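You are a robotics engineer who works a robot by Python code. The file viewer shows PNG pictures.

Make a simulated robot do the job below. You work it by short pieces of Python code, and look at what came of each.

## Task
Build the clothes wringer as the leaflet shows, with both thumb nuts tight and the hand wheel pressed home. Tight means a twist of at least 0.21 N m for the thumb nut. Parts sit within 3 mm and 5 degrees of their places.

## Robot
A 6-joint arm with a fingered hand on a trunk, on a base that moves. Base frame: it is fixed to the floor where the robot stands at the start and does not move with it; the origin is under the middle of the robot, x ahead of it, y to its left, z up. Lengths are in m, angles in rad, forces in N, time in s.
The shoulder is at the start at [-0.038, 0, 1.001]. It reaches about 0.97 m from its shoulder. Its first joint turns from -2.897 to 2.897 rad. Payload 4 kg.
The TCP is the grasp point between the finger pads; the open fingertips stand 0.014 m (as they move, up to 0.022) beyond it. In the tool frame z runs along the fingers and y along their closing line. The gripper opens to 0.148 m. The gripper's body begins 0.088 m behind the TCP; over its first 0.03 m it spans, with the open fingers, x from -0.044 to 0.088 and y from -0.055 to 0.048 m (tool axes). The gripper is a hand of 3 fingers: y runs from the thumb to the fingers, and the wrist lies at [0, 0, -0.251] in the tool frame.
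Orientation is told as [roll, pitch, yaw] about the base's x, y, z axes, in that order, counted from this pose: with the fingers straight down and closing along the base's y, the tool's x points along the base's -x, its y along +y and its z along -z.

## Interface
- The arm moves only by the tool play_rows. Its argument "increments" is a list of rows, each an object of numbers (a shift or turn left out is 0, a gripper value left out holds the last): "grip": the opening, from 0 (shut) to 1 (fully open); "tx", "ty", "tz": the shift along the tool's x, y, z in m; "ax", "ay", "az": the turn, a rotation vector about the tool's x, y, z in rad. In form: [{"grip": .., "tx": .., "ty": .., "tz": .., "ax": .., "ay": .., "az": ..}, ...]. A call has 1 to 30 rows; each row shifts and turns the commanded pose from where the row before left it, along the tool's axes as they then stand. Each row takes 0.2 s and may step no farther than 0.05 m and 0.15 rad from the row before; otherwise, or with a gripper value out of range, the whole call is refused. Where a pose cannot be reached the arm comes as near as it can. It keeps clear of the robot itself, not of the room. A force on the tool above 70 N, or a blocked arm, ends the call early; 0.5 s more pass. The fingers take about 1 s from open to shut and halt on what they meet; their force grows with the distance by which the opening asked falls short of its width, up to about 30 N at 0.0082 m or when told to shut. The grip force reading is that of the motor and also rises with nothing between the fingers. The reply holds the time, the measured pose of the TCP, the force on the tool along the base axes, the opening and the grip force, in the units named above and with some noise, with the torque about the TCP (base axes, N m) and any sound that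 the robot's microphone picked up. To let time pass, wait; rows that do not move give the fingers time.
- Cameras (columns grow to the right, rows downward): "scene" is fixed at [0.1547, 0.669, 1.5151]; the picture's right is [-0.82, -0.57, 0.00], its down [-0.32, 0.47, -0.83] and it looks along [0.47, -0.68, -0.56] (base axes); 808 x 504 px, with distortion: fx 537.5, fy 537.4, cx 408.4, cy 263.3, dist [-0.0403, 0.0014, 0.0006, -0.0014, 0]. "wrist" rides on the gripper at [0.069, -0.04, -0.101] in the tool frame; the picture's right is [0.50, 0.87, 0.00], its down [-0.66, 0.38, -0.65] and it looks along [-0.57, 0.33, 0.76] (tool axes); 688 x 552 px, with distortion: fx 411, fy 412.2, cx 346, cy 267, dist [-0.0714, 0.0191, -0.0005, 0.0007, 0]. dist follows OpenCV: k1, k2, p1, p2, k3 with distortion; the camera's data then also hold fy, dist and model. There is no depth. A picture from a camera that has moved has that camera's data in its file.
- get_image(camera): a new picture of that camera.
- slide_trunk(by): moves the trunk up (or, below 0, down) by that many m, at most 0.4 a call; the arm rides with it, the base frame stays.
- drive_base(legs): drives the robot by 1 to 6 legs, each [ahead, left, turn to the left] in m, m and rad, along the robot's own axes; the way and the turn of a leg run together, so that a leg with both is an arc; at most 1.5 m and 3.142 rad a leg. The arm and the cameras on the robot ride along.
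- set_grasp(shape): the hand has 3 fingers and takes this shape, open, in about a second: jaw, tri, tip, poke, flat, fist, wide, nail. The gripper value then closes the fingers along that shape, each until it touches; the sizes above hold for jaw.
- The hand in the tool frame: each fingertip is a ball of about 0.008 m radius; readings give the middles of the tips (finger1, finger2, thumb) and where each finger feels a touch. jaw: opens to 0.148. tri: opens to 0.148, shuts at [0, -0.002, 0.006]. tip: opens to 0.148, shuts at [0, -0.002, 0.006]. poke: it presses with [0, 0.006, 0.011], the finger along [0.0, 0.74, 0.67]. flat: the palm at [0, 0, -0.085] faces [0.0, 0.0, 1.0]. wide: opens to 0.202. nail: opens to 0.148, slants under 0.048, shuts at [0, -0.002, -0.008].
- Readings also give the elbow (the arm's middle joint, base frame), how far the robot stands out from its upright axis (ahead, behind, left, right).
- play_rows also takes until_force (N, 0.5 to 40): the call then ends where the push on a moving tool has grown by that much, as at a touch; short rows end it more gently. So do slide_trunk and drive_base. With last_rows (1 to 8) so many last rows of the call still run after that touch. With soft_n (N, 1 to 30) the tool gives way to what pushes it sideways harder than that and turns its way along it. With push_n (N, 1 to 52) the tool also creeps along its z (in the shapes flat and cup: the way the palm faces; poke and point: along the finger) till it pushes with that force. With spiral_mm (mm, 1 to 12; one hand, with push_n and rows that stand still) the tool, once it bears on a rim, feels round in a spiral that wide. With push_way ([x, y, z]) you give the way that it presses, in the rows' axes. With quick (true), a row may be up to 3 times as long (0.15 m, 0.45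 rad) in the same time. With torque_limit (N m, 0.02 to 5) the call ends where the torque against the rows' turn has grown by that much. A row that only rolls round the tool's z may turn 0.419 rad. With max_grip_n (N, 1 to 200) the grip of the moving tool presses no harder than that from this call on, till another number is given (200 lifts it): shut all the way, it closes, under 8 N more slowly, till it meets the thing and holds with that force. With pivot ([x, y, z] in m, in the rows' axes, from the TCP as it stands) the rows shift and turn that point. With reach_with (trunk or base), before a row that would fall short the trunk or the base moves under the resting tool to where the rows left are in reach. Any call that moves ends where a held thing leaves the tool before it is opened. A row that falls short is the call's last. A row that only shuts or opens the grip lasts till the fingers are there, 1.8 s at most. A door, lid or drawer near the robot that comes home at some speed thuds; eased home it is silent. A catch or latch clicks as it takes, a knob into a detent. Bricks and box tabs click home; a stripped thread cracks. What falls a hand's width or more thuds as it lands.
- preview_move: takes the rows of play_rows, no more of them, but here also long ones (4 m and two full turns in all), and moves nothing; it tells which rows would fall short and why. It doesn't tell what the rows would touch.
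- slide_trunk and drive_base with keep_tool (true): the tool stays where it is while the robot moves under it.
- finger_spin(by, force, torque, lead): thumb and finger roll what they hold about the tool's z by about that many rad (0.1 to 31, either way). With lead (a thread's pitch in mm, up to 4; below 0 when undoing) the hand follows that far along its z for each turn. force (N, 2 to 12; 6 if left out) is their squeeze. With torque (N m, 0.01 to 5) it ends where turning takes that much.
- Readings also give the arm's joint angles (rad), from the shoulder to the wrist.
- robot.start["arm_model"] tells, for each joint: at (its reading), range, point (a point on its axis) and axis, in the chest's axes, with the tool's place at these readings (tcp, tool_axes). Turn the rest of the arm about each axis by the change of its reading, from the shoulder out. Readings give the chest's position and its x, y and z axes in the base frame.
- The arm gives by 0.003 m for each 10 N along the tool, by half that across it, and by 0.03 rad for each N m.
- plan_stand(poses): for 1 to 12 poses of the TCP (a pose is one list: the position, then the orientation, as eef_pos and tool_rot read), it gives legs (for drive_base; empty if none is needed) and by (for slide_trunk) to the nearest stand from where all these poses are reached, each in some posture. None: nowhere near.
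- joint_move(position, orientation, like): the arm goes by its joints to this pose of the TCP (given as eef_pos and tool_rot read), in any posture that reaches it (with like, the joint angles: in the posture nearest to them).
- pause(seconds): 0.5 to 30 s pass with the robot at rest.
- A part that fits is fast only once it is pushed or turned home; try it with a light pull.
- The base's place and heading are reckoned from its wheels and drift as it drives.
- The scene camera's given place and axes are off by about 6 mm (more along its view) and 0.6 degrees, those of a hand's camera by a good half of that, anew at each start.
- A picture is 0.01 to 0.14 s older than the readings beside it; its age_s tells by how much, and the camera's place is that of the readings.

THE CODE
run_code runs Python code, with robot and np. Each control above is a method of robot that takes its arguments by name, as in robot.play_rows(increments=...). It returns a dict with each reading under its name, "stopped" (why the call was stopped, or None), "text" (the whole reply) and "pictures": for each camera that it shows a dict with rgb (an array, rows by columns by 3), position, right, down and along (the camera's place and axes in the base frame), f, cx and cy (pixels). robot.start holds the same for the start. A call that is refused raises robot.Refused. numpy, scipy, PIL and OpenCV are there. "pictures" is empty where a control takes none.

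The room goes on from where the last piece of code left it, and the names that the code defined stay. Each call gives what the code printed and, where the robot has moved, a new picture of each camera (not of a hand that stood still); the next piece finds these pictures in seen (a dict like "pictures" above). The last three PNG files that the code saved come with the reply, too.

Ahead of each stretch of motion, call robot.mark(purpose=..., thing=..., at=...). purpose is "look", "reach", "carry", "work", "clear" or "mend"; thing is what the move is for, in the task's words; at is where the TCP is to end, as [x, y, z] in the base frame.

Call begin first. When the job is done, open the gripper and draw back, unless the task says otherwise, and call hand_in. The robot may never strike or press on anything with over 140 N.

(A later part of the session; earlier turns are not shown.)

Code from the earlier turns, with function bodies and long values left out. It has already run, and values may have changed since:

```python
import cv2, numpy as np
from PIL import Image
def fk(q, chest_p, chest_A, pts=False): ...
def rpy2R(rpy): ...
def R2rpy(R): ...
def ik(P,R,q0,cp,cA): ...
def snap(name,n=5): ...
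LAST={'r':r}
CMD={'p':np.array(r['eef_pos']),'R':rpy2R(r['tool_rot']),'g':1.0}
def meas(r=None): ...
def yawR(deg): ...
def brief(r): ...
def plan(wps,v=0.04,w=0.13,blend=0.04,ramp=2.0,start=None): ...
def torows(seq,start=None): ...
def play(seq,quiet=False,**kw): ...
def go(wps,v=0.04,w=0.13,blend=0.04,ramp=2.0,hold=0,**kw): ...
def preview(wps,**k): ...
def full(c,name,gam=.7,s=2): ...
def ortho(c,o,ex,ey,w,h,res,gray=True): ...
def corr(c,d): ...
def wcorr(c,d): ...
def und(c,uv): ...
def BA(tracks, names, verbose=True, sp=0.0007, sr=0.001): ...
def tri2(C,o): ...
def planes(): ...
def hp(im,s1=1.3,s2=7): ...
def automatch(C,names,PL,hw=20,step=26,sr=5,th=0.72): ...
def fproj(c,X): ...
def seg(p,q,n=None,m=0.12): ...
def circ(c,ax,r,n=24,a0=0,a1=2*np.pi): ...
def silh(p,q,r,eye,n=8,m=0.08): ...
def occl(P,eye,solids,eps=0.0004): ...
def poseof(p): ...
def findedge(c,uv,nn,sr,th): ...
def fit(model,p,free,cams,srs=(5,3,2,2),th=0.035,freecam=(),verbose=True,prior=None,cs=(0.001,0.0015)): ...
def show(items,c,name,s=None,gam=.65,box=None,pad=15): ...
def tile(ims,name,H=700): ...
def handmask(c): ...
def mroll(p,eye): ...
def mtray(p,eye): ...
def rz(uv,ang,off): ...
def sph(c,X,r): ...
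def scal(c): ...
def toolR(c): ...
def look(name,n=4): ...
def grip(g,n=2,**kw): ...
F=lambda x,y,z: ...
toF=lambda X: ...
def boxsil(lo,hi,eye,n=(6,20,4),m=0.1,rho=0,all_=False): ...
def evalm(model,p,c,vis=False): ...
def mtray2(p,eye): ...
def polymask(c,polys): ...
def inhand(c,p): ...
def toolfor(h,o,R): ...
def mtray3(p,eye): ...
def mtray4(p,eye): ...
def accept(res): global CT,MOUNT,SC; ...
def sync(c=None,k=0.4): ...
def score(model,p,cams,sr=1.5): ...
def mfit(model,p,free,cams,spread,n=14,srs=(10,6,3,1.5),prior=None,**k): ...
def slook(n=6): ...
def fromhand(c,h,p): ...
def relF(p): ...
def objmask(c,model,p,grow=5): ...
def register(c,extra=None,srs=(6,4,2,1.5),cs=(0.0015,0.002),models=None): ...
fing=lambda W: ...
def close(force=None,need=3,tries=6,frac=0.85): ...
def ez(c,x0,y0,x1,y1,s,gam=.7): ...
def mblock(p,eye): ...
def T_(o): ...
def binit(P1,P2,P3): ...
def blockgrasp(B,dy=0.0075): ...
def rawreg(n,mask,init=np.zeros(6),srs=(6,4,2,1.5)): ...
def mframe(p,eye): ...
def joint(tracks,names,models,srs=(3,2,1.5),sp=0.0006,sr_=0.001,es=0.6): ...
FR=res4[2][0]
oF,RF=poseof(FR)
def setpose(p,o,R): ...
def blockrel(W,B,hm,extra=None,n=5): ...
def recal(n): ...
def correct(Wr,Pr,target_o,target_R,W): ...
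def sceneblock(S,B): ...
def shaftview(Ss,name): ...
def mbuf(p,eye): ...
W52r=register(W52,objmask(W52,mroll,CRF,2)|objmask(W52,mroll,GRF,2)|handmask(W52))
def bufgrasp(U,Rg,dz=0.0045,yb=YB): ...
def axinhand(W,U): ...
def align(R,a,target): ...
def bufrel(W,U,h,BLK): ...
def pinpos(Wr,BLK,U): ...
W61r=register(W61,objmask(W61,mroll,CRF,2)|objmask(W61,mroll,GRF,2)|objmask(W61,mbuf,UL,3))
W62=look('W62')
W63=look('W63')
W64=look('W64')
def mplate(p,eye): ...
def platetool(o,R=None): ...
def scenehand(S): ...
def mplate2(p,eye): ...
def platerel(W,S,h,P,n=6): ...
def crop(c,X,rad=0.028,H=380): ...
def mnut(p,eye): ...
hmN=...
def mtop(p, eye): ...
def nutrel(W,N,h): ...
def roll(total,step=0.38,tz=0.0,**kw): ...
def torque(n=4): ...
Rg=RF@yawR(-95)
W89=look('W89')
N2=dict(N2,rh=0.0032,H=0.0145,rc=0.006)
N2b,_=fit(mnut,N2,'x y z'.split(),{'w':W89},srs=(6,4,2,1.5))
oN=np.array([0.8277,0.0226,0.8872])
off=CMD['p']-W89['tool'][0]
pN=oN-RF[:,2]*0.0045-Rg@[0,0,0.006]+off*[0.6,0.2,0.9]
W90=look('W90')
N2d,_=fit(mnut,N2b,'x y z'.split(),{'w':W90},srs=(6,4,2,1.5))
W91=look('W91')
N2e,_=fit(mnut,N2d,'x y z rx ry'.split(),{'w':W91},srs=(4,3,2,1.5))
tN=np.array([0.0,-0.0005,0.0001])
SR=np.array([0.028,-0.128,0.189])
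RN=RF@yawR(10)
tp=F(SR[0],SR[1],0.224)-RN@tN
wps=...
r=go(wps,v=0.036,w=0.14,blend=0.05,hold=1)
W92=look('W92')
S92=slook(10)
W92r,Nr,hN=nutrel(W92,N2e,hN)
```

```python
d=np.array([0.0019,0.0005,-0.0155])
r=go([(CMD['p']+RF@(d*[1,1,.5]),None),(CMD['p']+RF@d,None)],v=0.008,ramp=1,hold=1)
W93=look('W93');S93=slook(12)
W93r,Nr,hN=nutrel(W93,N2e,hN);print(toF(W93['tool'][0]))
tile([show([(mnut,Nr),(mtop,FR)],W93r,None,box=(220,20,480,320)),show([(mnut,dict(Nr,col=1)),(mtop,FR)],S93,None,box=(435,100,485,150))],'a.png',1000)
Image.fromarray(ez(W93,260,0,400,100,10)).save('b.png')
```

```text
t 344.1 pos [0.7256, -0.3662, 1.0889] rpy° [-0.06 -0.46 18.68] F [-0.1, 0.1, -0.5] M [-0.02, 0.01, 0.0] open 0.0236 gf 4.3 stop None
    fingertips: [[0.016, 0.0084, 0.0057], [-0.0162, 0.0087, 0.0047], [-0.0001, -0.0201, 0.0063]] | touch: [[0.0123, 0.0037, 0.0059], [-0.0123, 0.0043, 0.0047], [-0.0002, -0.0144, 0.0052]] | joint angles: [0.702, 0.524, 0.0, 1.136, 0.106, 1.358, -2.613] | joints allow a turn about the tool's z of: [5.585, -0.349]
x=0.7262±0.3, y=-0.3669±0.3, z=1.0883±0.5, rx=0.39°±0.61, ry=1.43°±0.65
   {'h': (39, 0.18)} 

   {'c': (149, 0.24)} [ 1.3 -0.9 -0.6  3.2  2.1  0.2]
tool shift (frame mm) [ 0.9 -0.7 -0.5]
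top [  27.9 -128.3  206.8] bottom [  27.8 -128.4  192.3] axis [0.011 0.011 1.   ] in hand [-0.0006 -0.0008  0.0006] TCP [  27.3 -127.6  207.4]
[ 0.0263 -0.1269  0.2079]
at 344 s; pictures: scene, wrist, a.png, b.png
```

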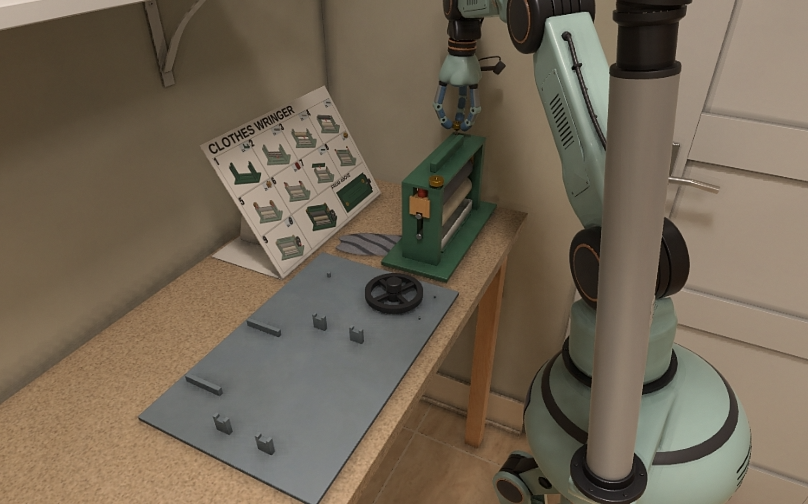

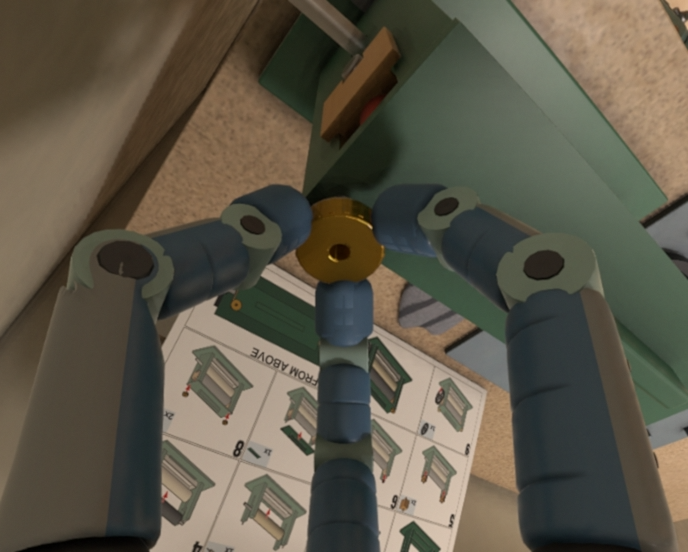

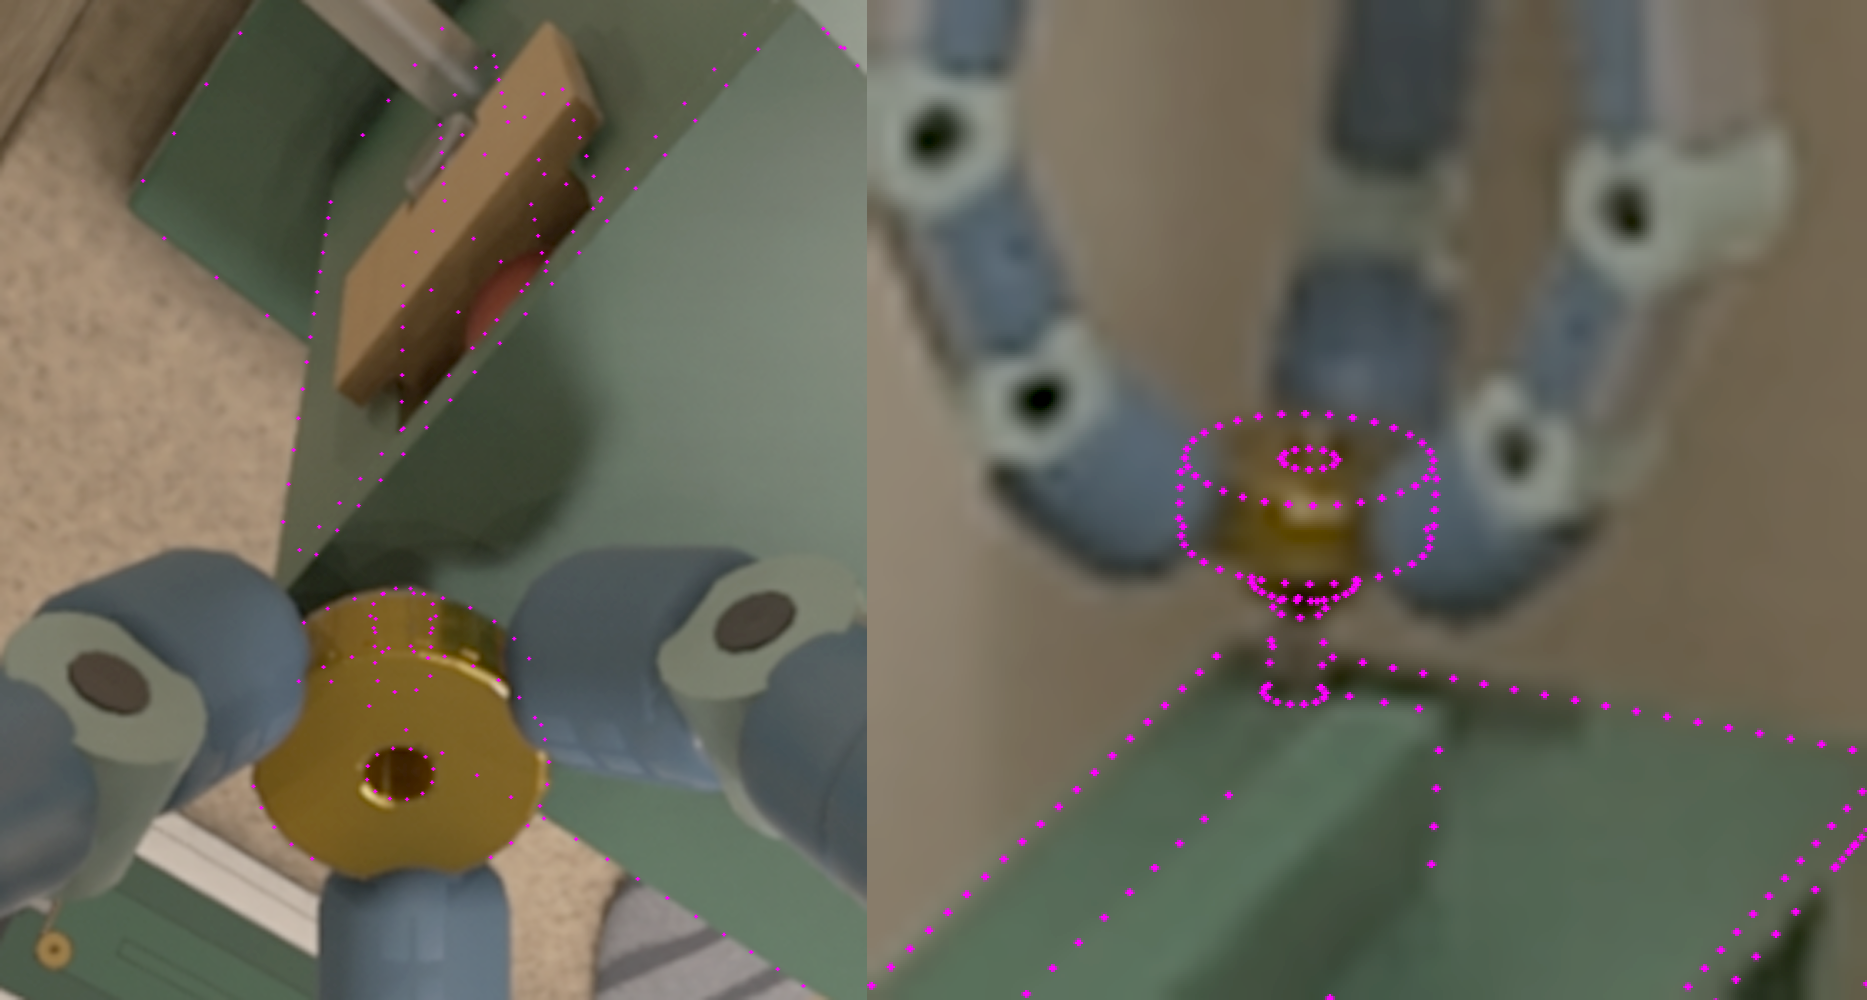

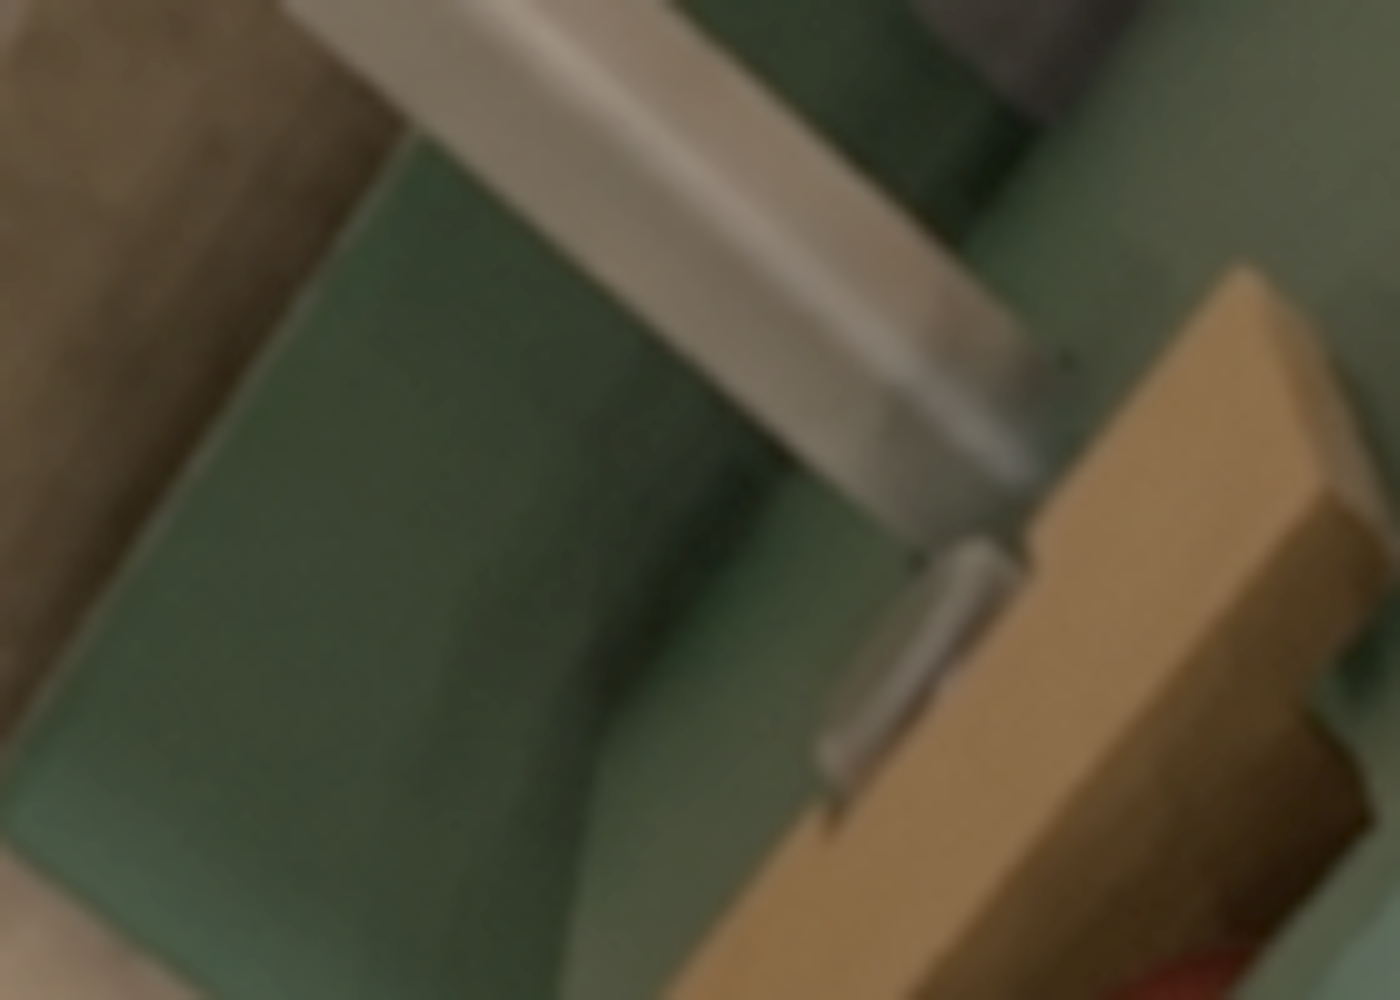

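```python
r=go([(CMD['p']+RF@[0.0002,0.0,-0.001],None),(CMD['p']+RF@[0.0002,0.0,-0.0105],None)],v=0.0015,ramp=0,until_force=2.5)
W94=look('W94');S94=slook(12);print(toF(W94['tool'][0])*1e3)
W94r,Nr,hN2=nutrel(W94,N2e,hN)
tile([show([(mnut,Nr),(mtop,FR)],W94r,None,box=(220,20,480,320)),ez(S94,435,100,485,150,16)],'a.png',900)
```

```text
t 346.4 pos [0.7265, -0.3662, 1.0814] rpy° [-0.06 -0.46 18.68] F [0.8, 0.7, 1.0] M [-0.02, 0.0, -0.05] open 0.0236 gf 5.4 stop stopped in row 8: the force on the tool changed by as much as was asked; the commanded pose now lies on the row's line, as far along as the tool got
    fingertips: [[0.016, 0.0084, 0.0057], [-0.0167, 0.0086, 0.0059], [-0.0001, -0.0201, 0.0063]] | touch: [[0.0116, 0.0043, 0.0053], [-0.0114, 0.0054, 0.0052], [0.0001, -0.0146, 0.0061]] | joint angles: [0.698, 0.529, 0.0, 1.152, 0.106, 1.337, -2.613] | joints allow a turn about the tool's z of: [5.585, -0.349] | stopped in row 8: the force on the tool changed by as much as was asked; the commanded pose now lies on the row's line, as far along as the tool got
[  28.0179 -126.4464  199.9863]
x=0.7274±0.2, y=-0.3667±0.3, z=1.0816±0.5, rx=2.46°±0.68, ry=2.35°±0.70
   {'h': (40, 0.25)} 

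   {'c': (145, 0.25)} [ 0.8 -1.2 -0.8  2.   3.7  1.4]
tool shift (frame mm) [ 0.2 -0.9 -0.9]
top [  28.4 -128.4  199.7] bottom [  27.8 -128.9  185.3] axis [0.047 0.031 0.998] in hand [-0.     -0.0011 -0.0006] TCP [  28.2 -127.4  199.1]
at 346 s; pictures: scene, wrist, a.png
```

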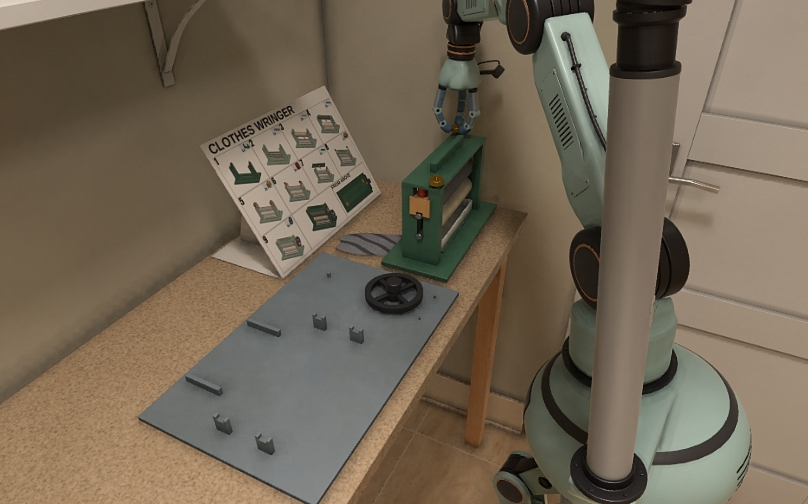

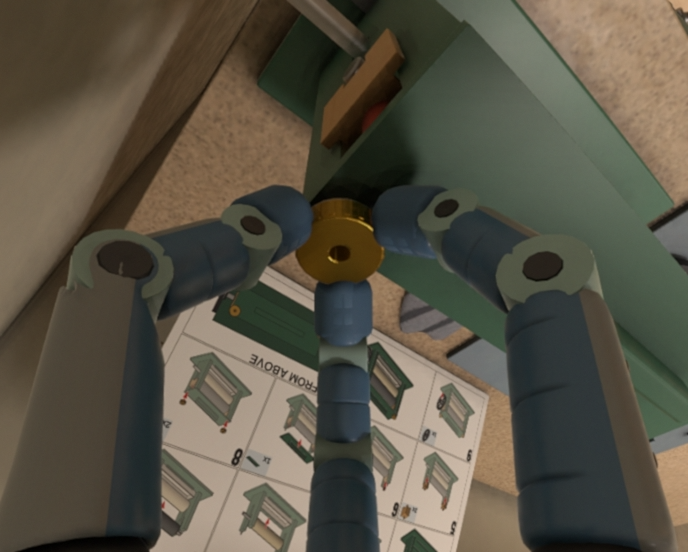

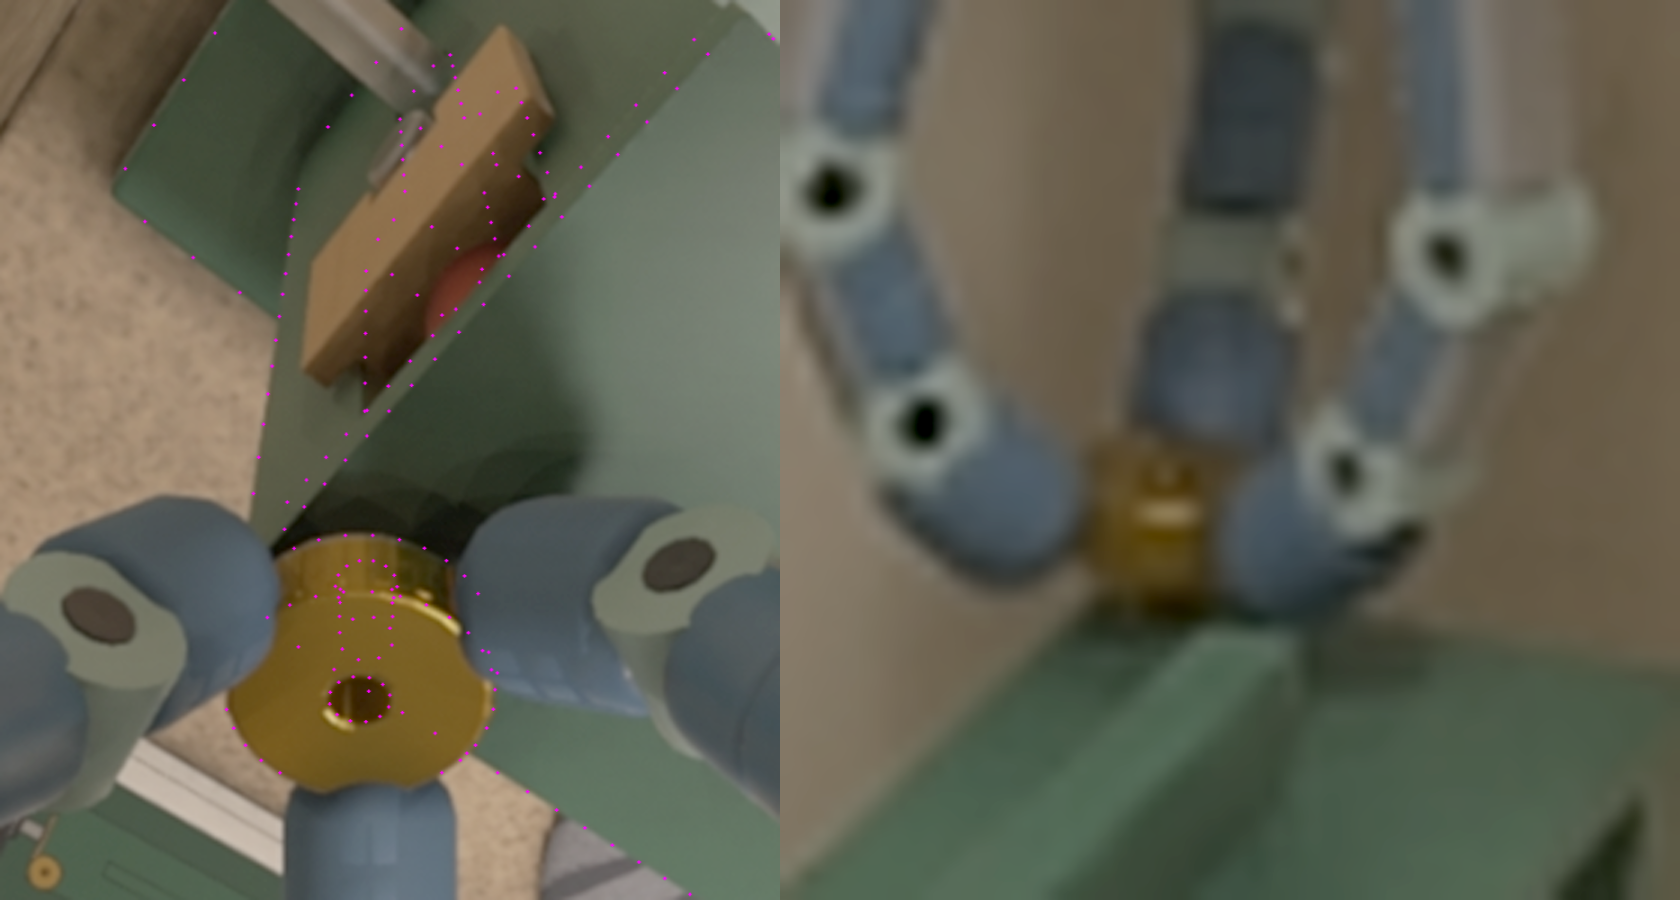

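```python
robot.mark(purpose='work',thing='second thumb nut',at=F(SR[0],SR[1],0.195).round(4).tolist())
r=roll(4.5,0.35,pivot=[0.0,-0.0008,0],push_n=2,torque_limit=0.15)
W95=look('W95');S95=slook(12);print(toF(W95['tool'][0])*1e3);full(W95,'w.png')
```

```text
t 349.5 pos [0.7258, -0.3671, 1.0781] rpy° [ -0.17   0.46 120.61] F [2.4, -1.3, 0.1] M [-0.02, -0.05, 0.04] open 0.0241 gf 5.9 stop None
    fingertips: [[0.016, 0.0084, 0.0057], [-0.0158, 0.0077, 0.0048], [-0.0001, -0.0201, 0.0063]] | touch: [[0.012, 0.0058, 0.0052], [-0.0119, 0.0041, 0.0049], [0.0001, -0.0159, 0.0058]] | joint angles: [0.698, 0.527, 0.0, 1.155, 0.103, 1.33, 1.89] | joints allow a turn about the tool's z of: [1.047, -4.887]
   TCP in frame [  26.5 -127.6  197.2]
[  26.5836 -127.615   197.0896]
at 349 s; pictures: scene, wrist, w.png
```

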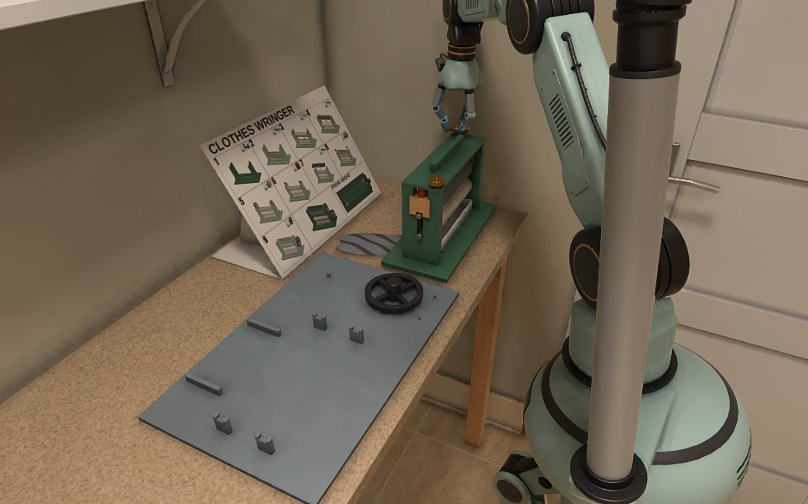

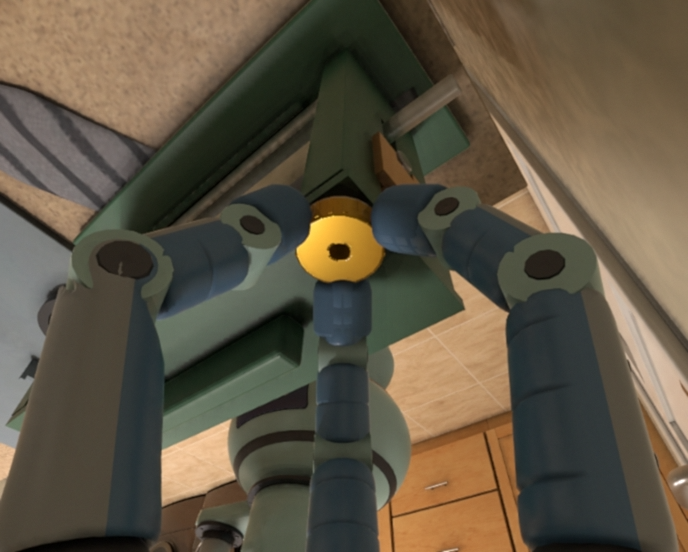

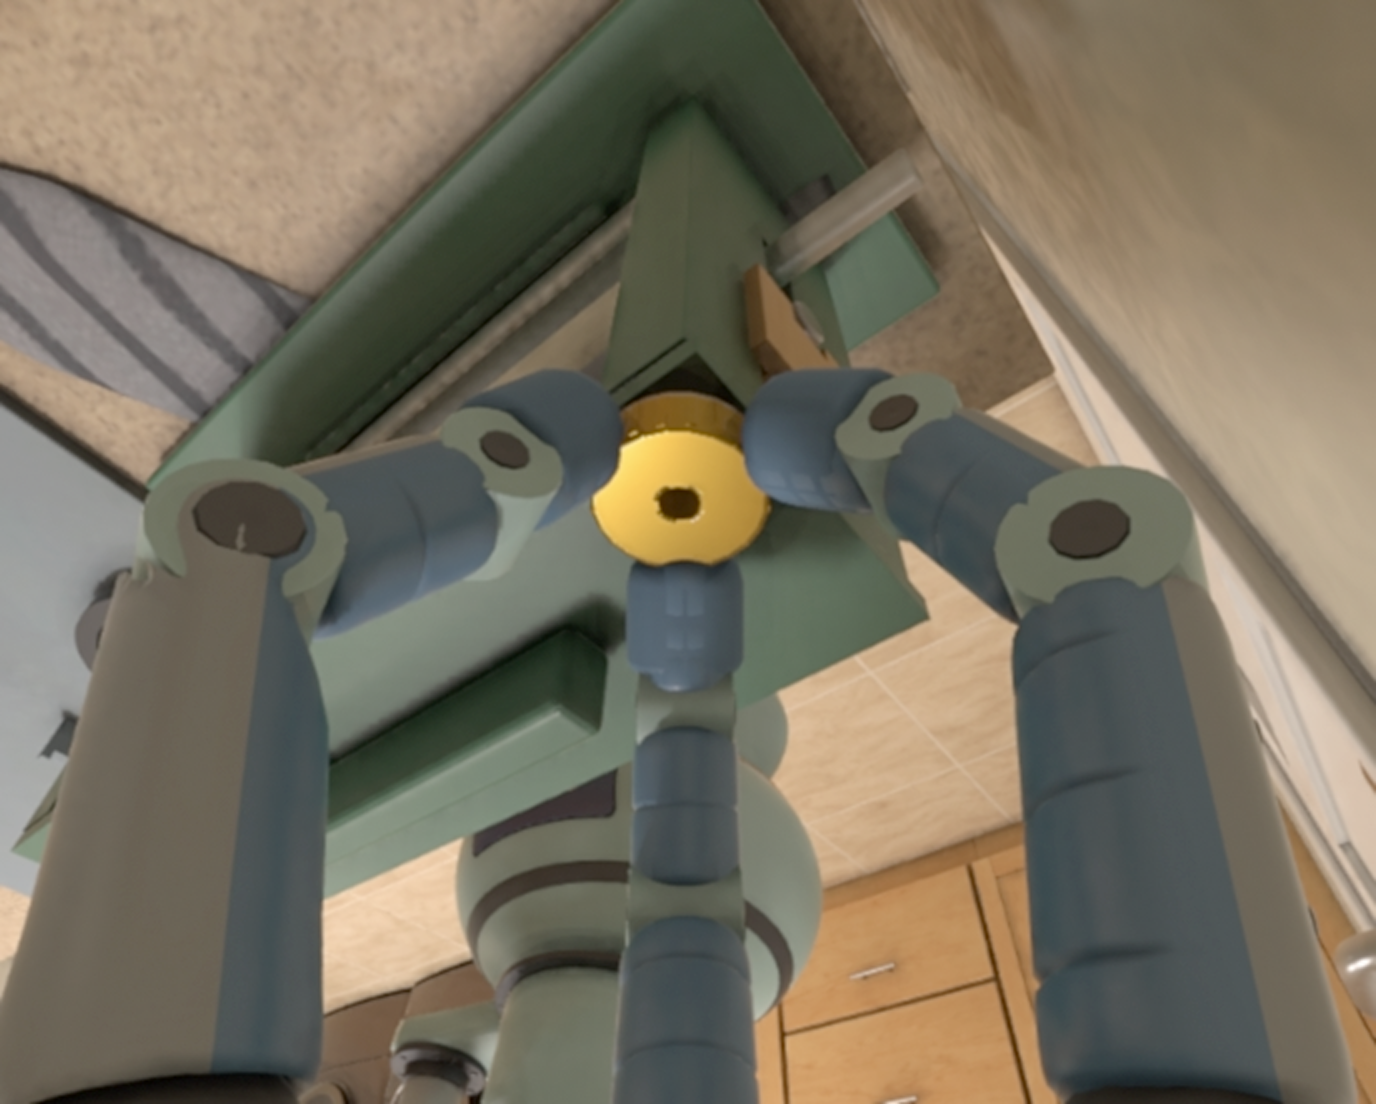

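```python
def stroke(fwd=4.5,back=4.5,tzb=0.0,tzf=0.0009,force=10,lim=0.1,step=0.32):
    rows=[dict(grip=0.27),dict(grip=0.27,az=-0.1)];n=int(np.ceil((back-0.1)/0.415))
    rows+=[dict(az=-(back-0.1)/n,tz=tzb/n) for i in range(n)]+[dict(grip=0.0)]
    r=robot.play_rows(increments=rows,max_grip_n=force);CMD['g']=0.0;brief(r)
    if r['stopped']: return r
    return roll(fwd,step,tz=tzf,torque_limit=lim)
r=stroke(tzb=-0.0006)
W96=look('W96');W96['mask']=hmN
for W in(W95,W96):
    W['mask']=hmN;Nq,_=fit(mnut,fromhand(W,hN2,N2e),'x y z'.split(),{'w':W},srs=(4,3,2,1.5),verbose=False);print(relF(Nq)[0],inhand(W,Nq)[0],fproj(W,poseof(Nq)[0][None]))
```

```text
t 354.2 pos [0.7256, -0.3662, 1.0808] rpy° [ 0.06 -0.34 18.62] F [0.8, 0.8, 0.2] M [0.01, 0.01, 0.01] open 0.0227 gf 5.1 stop None
    fingertips: [[0.0145, 0.0089, 0.0054], [-0.0199, 0.0113, 0.0055], [-0.0003, -0.0208, 0.0075]] | touch: [[0.01, 0.0047, 0.0066], [-0.0131, 0.0076, 0.0057], [0.0004, -0.014, 0.0068]] | joint angles: [0.702, 0.531, 0.0, 1.148, 0.108, 1.34, -2.613] | joints allow a turn about the tool's z of: [5.585, -0.349]
t 357.7 pos [0.7274, -0.3672, 1.079] rpy° [ -0.57   0.46 120.66] F [3.3, -2.7, -0.1] M [-0.03, -0.06, 0.04] open 0.0227 gf 10.1 stop None
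    fingertips: [[0.0162, 0.0081, 0.0049], [-0.0177, 0.0101, 0.0051], [0.0001, -0.0196, 0.006]] | touch: [[0.0106, 0.0057, 0.0054], [-0.0123, 0.0082, 0.0051], [0.0012, -0.0136, 0.0057]] | joint angles: [0.7, 0.529, 0.0, 1.155, 0.108, 1.328, 1.888] | joints allow a turn about the tool's z of: [1.047, -4.887]
   TCP in frame [  28.1 -128.   198.1]
[  27.8 -127.4  197.3] [ 0.0003 -0.0012 -0.0002] [[339.7475 251.0474]]
[  27.  -127.1  196.7] [-0.0009  0.0004  0.0009] [[342.4559 253.3969]]
at 358 s; pictures: scene, wrist
```

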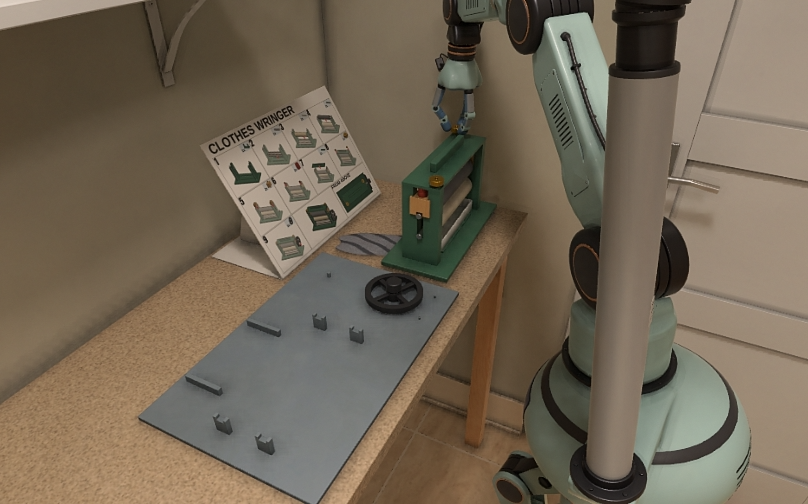

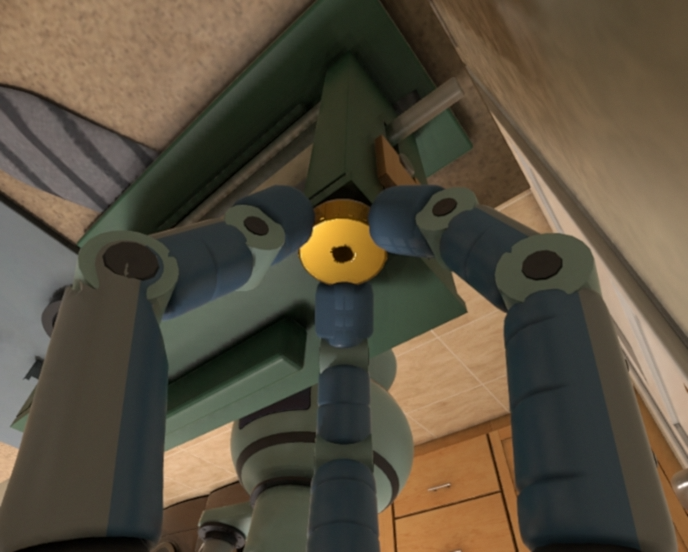

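```python
def stroke(fwd=4.5,back=4.5,tzb=0.0,tzf=0.0007,force=10,lim=0.1,step=0.32,shift=None):
    s=CMD['R'].T@(RF@shift) if shift is not None else np.zeros(3)
    rows=[dict(grip=0.27),dict(grip=0.27,az=-0.1,tx=float(s[0]),ty=float(s[1]),tz=float(s[2]))];n=int(np.ceil((back-0.1)/0.415))
    rows+=[dict(az=-(back-0.1)/n,tz=tzb/n) for i in range(n)]+[dict(grip=0.0)]
    r=robot.play_rows(increments=rows,max_grip_n=force);CMD['g']=0.0;LAST['r']=r;CMD['p'],CMD['R']=meas(r);print('  regrip',(toF(CMD['p'])*1e3).round(1),r['fingertips'],r['stopped'])
    if r['stopped']: return r
    return roll(fwd,step,tz=tzf,torque_limit=lim)
r=stroke(shift=np.array([0.0009,-0.0006,0.0]))
for i in range(2):
    if r['stopped']: break
    r=stroke()
W97=look('W97');W97['mask']=hmN
Nq,_=fit(mnut,fromhand(W97,hN2,N2e),'x y z'.split(),{'w':W97},srs=(4,3,2,1.5),verbose=False);print(relF(Nq)[0],inhand(W97,Nq)[0])
```

```text
regrip [  26.8 -128.2  196.8] [[0.0164, 0.0092, 0.0069], [-0.0187, 0.01, 0.0061], [-0.0002, -0.0177, 0.006]] None
t 366.0 pos [0.7276, -0.3688, 1.0795] rpy° [ -0.29   0.52 120.66] F [4.5, -0.3, 0.7] M [0.03, -0.05, 0.05] open 0.0227 gf 9.5 stop None
    fingertips: [[0.0151, 0.0081, 0.0046], [-0.018, 0.0077, 0.0056], [-0.0001, -0.019, 0.0057]] | touch: [[0.0101, 0.0073, 0.0056], [-0.013, 0.0057, 0.0067], [-0.0018, -0.014, 0.0063]] | joint angles: [0.698, 0.534, 0.0, 1.148, 0.105, 1.332, 1.89] | joints allow a turn about the tool's z of: [1.047, -4.887]
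   TCP in frame [  28.  -129.6  198.5]
  regrip [  27.  -127.2  197.9] [[0.0154, 0.0102, 0.0053], [-0.0169, 0.0105, 0.0066], [-0.0002, -0.0179, 0.0062]] None
t 375.2 pos [0.7275, -0.3673, 1.0784] rpy° [ -0.34   0.46 120.89] F [3.5, -0.9, 0.1] M [0.02, -0.02, 0.05] open 0.0208 gf 10.3 stop None
    fingertips: [[0.0156, 0.0091, 0.0057], [-0.016, 0.0102, 0.0061], [-0.0002, -0.0179, 0.0062]] | touch: [[0.0117, 0.006, 0.0054], [-0.012, 0.0061, 0.0059], [0.0004, -0.0121, 0.006]] | joint angles: [0.698, 0.532, 0.0, 1.152, 0.105, 1.332, 1.887] | joints allow a turn about the tool's z of: [1.047, -4.887]
   TCP in frame [  28.2 -128.1  197.5]
  regrip [  26.6 -127.3  197.7] [[0.0156, 0.0086, 0.0063], [-0.0176, 0.0095, 0.0059], [0.0004, -0.0192, 0.0065]] None
t 383.9 pos [0.7262, -0.3665, 1.0781] rpy° [ -0.34   0.34 120.89] F [3.0, 1.6, 0.0] M [0.01, -0.05, 0.03] open 0.0225 gf 10.4 stop None
    fingertips: [[0.0156, 0.0079, 0.0051], [-0.017, 0.0086, 0.0055], [0.0004, -0.0192, 0.0065]] | touch: [[0.0118, 0.0054, 0.0048], [-0.0111, 0.0067, 0.0064], [0.0009, -0.0151, 0.0057]] | joint angles: [0.7, 0.532, 0.0, 1.154, 0.106, 1.33, 1.885] | joints allow a turn about the tool's z of: [1.047, -4.887]
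   TCP in frame [  27.  -127.1  197.2]
[  26.3 -127.3  194.8] [-0.0003  0.0005  0.0018]
at 384 s; pictures: scene, wrist
```

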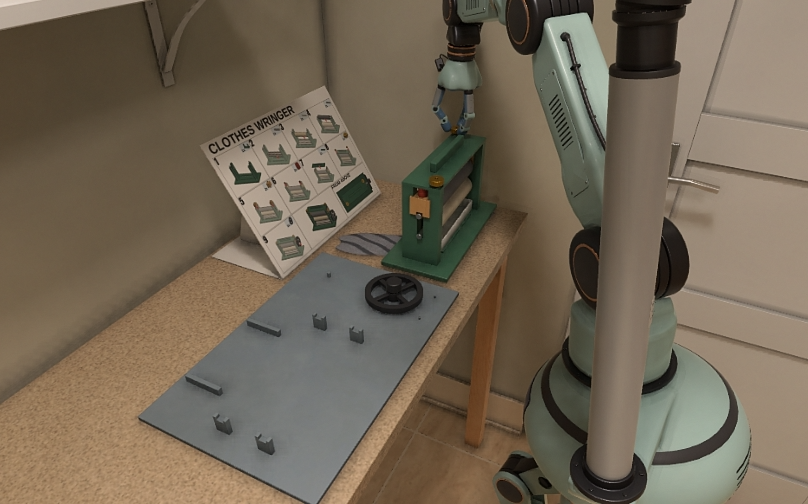

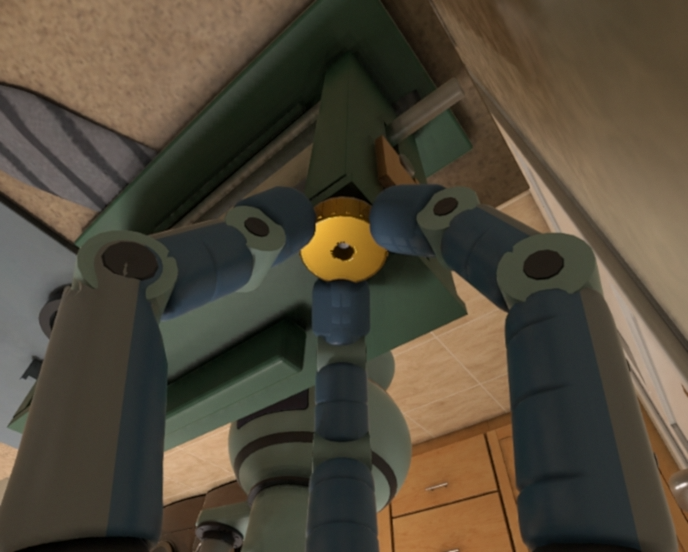

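```python
r=stroke(shift=np.array([0.0,0.0,-0.0015]),force=20,lim=0.1,step=0.28)
if not r['stopped']: r=stroke(force=20,lim=0.1,step=0.28)
print(r['moment'])
```

```text
regrip [  26.4 -127.8  195.8] [[0.015, 0.0077, 0.0056], [-0.017, 0.009, 0.0057], [0.0002, -0.0188, 0.0055]] None
t 392.9 pos [0.7283, -0.3676, 1.0766] rpy° [ -0.46   0.4  126.45] F [2.7, -0.6, 0.1] M [-0.03, 0.01, 0.1] open 0.0236 gf 20.0 stop stopped in row 17: the torque grew by the amount asked; the commanded pose is now the measured one
    fingertips: [[0.015, 0.0077, 0.0056], [-0.0154, 0.0113, 0.0045], [-0.0005, -0.0178, 0.0051]] | touch: [[0.0095, 0.0055, 0.0042], [-0.0124, 0.0079, 0.0046], [-0.0011, -0.0131, 0.0058]] | joint angles: [0.698, 0.536, 0.0, 1.152, 0.108, 1.326, 1.789] | joints allow a turn about the tool's z of: [1.222, -4.712] | stopped in row 17: the torque grew by the amount asked; the commanded pose is now the measured one
   TCP in frame [  28.9 -128.5  195.6]
[-0.03, 0.01, 0.1]
at 393 s; pictures: scene, wrist
```

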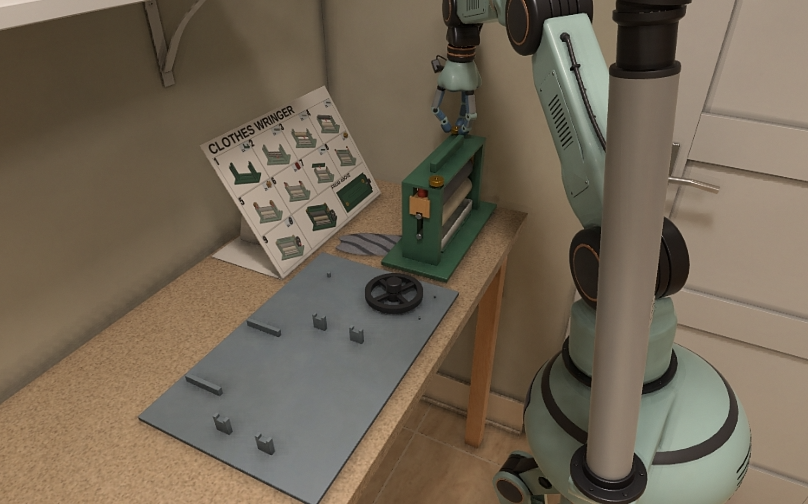

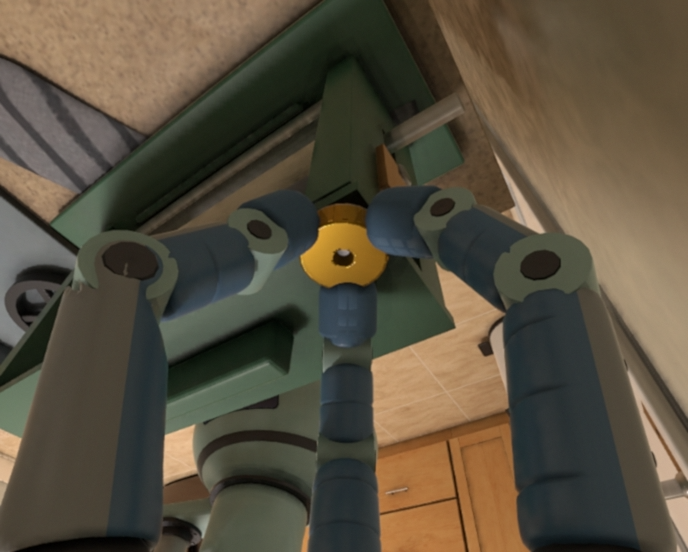

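```python
W98=look('W98')
r=stroke(fwd=1.5,back=4.0,tzf=0.0001,force=20,lim=0.27,step=0.05,shift=np.array([-0.0012,0.0008,-0.0004]))
print(torque(2))
```

```text
regrip [  26.8 -127.2  195.3] [[0.0148, 0.0081, 0.0059], [-0.0168, 0.0107, 0.0056], [-0.0002, -0.0176, 0.0058]] None
t 403.3 pos [0.725, -0.3664, 1.0745] rpy° [  0.69  -0.63 -36.73] F [-1.6, 1.6, 0.0] M [-0.04, -0.05, 0.25] open 0.0209 gf 19.8 stop stopped in row 12: the torque grew by the amount asked; the commanded pose is now the measured one
    fingertips: [[0.0139, 0.0091, 0.006], [-0.0168, 0.0107, 0.0056], [0.0, -0.0173, 0.0047]] | touch: [[0.0097, 0.0085, 0.0063], [-0.0141, 0.0072, 0.0056], [-0.0009, -0.0122, 0.0054]] | joint angles: [0.702, 0.525, 0.0, 1.175, 0.113, 1.314, -1.653] | joints allow a turn about the tool's z of: [4.538, -1.222] | stopped in row 12: the torque grew by the amount asked; the commanded pose is now the measured one
   TCP in frame [  25.8 -126.7  193.6]
[0.31, 0.27]
at 404 s; pictures: scene, wrist
```

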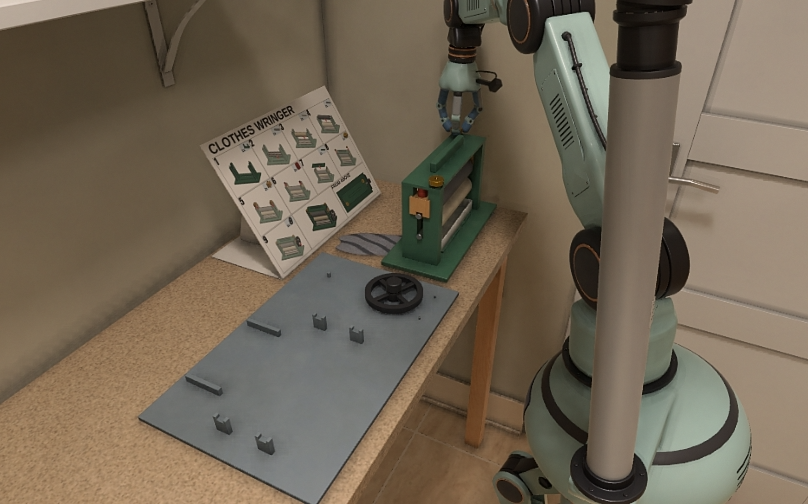

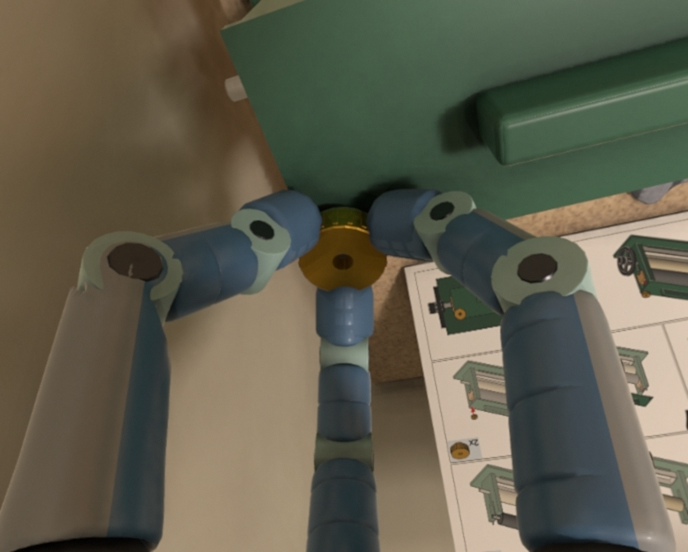

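```python
r=roll(0.12,0.04,torque_limit=0.08)
print(torque(2))
W99=look('W99');S99=slook(12)
```

```text
t 405.1 pos [0.725, -0.3662, 1.0744] rpy° [  0.57  -0.8  -42.97] F [-1.3, 1.9, -0.1] M [-0.01, -0.02, 0.31] open 0.0207 gf 19.8 stop None
    fingertips: [[0.0139, 0.0091, 0.006], [-0.0168, 0.0107, 0.0056], [0.0, -0.0173, 0.0047]] | touch: [[0.0106, 0.0081, 0.0058], [-0.0132, 0.007, 0.0055], [-0.0004, -0.0115, 0.0047]] | joint angles: [0.702, 0.524, 0.0, 1.178, 0.113, 1.309, -1.545] | joints allow a turn about the tool's z of: [4.538, -1.396]
   TCP in frame [  25.9 -126.5  193.5]
[0.31, 0.27]
at 406 s; pictures: scene, wrist
```

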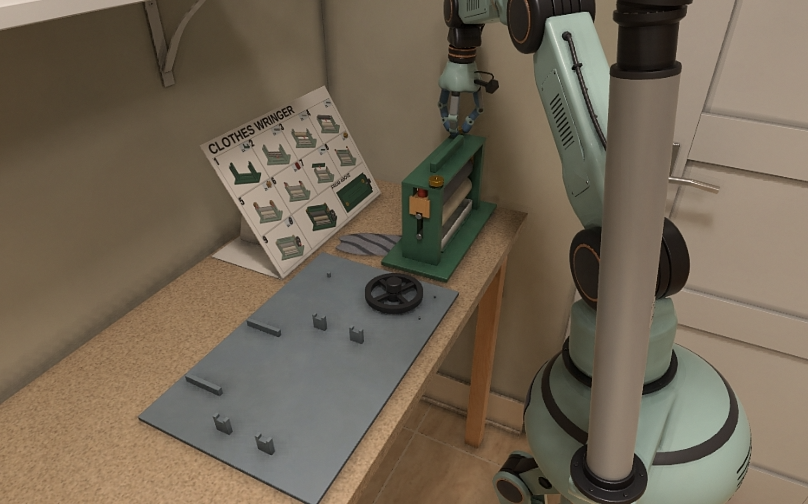

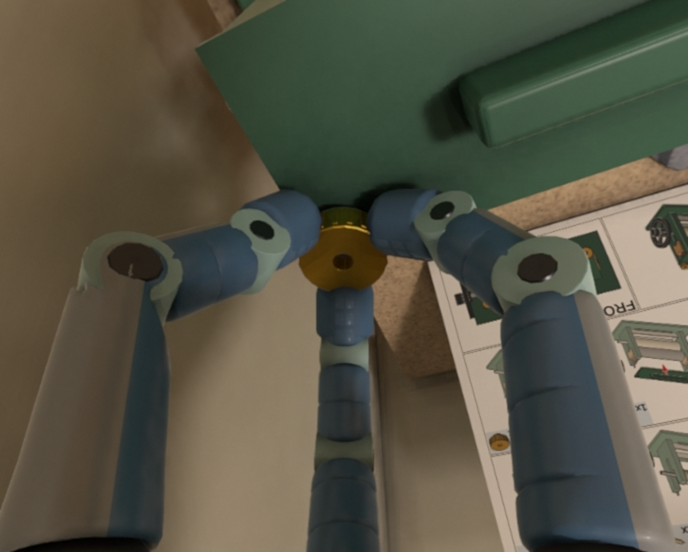

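```python
Xw=np.array([0.634,0.010,0.885])
ims=[crop(c,Xw,0.065,620) for c in(W52r,W61r,W62,W63,W64,S99)]
Image.fromarray(np.vstack([np.hstack(ims[:3]),np.hstack(ims[3:])])).save('a.png')
tile([ez(W91,410,290,540,430,7),ez(W91,470,460,560,552,7)],'b.png',800)
```

```text
at 406 s; pictures: a.png, b.png
```

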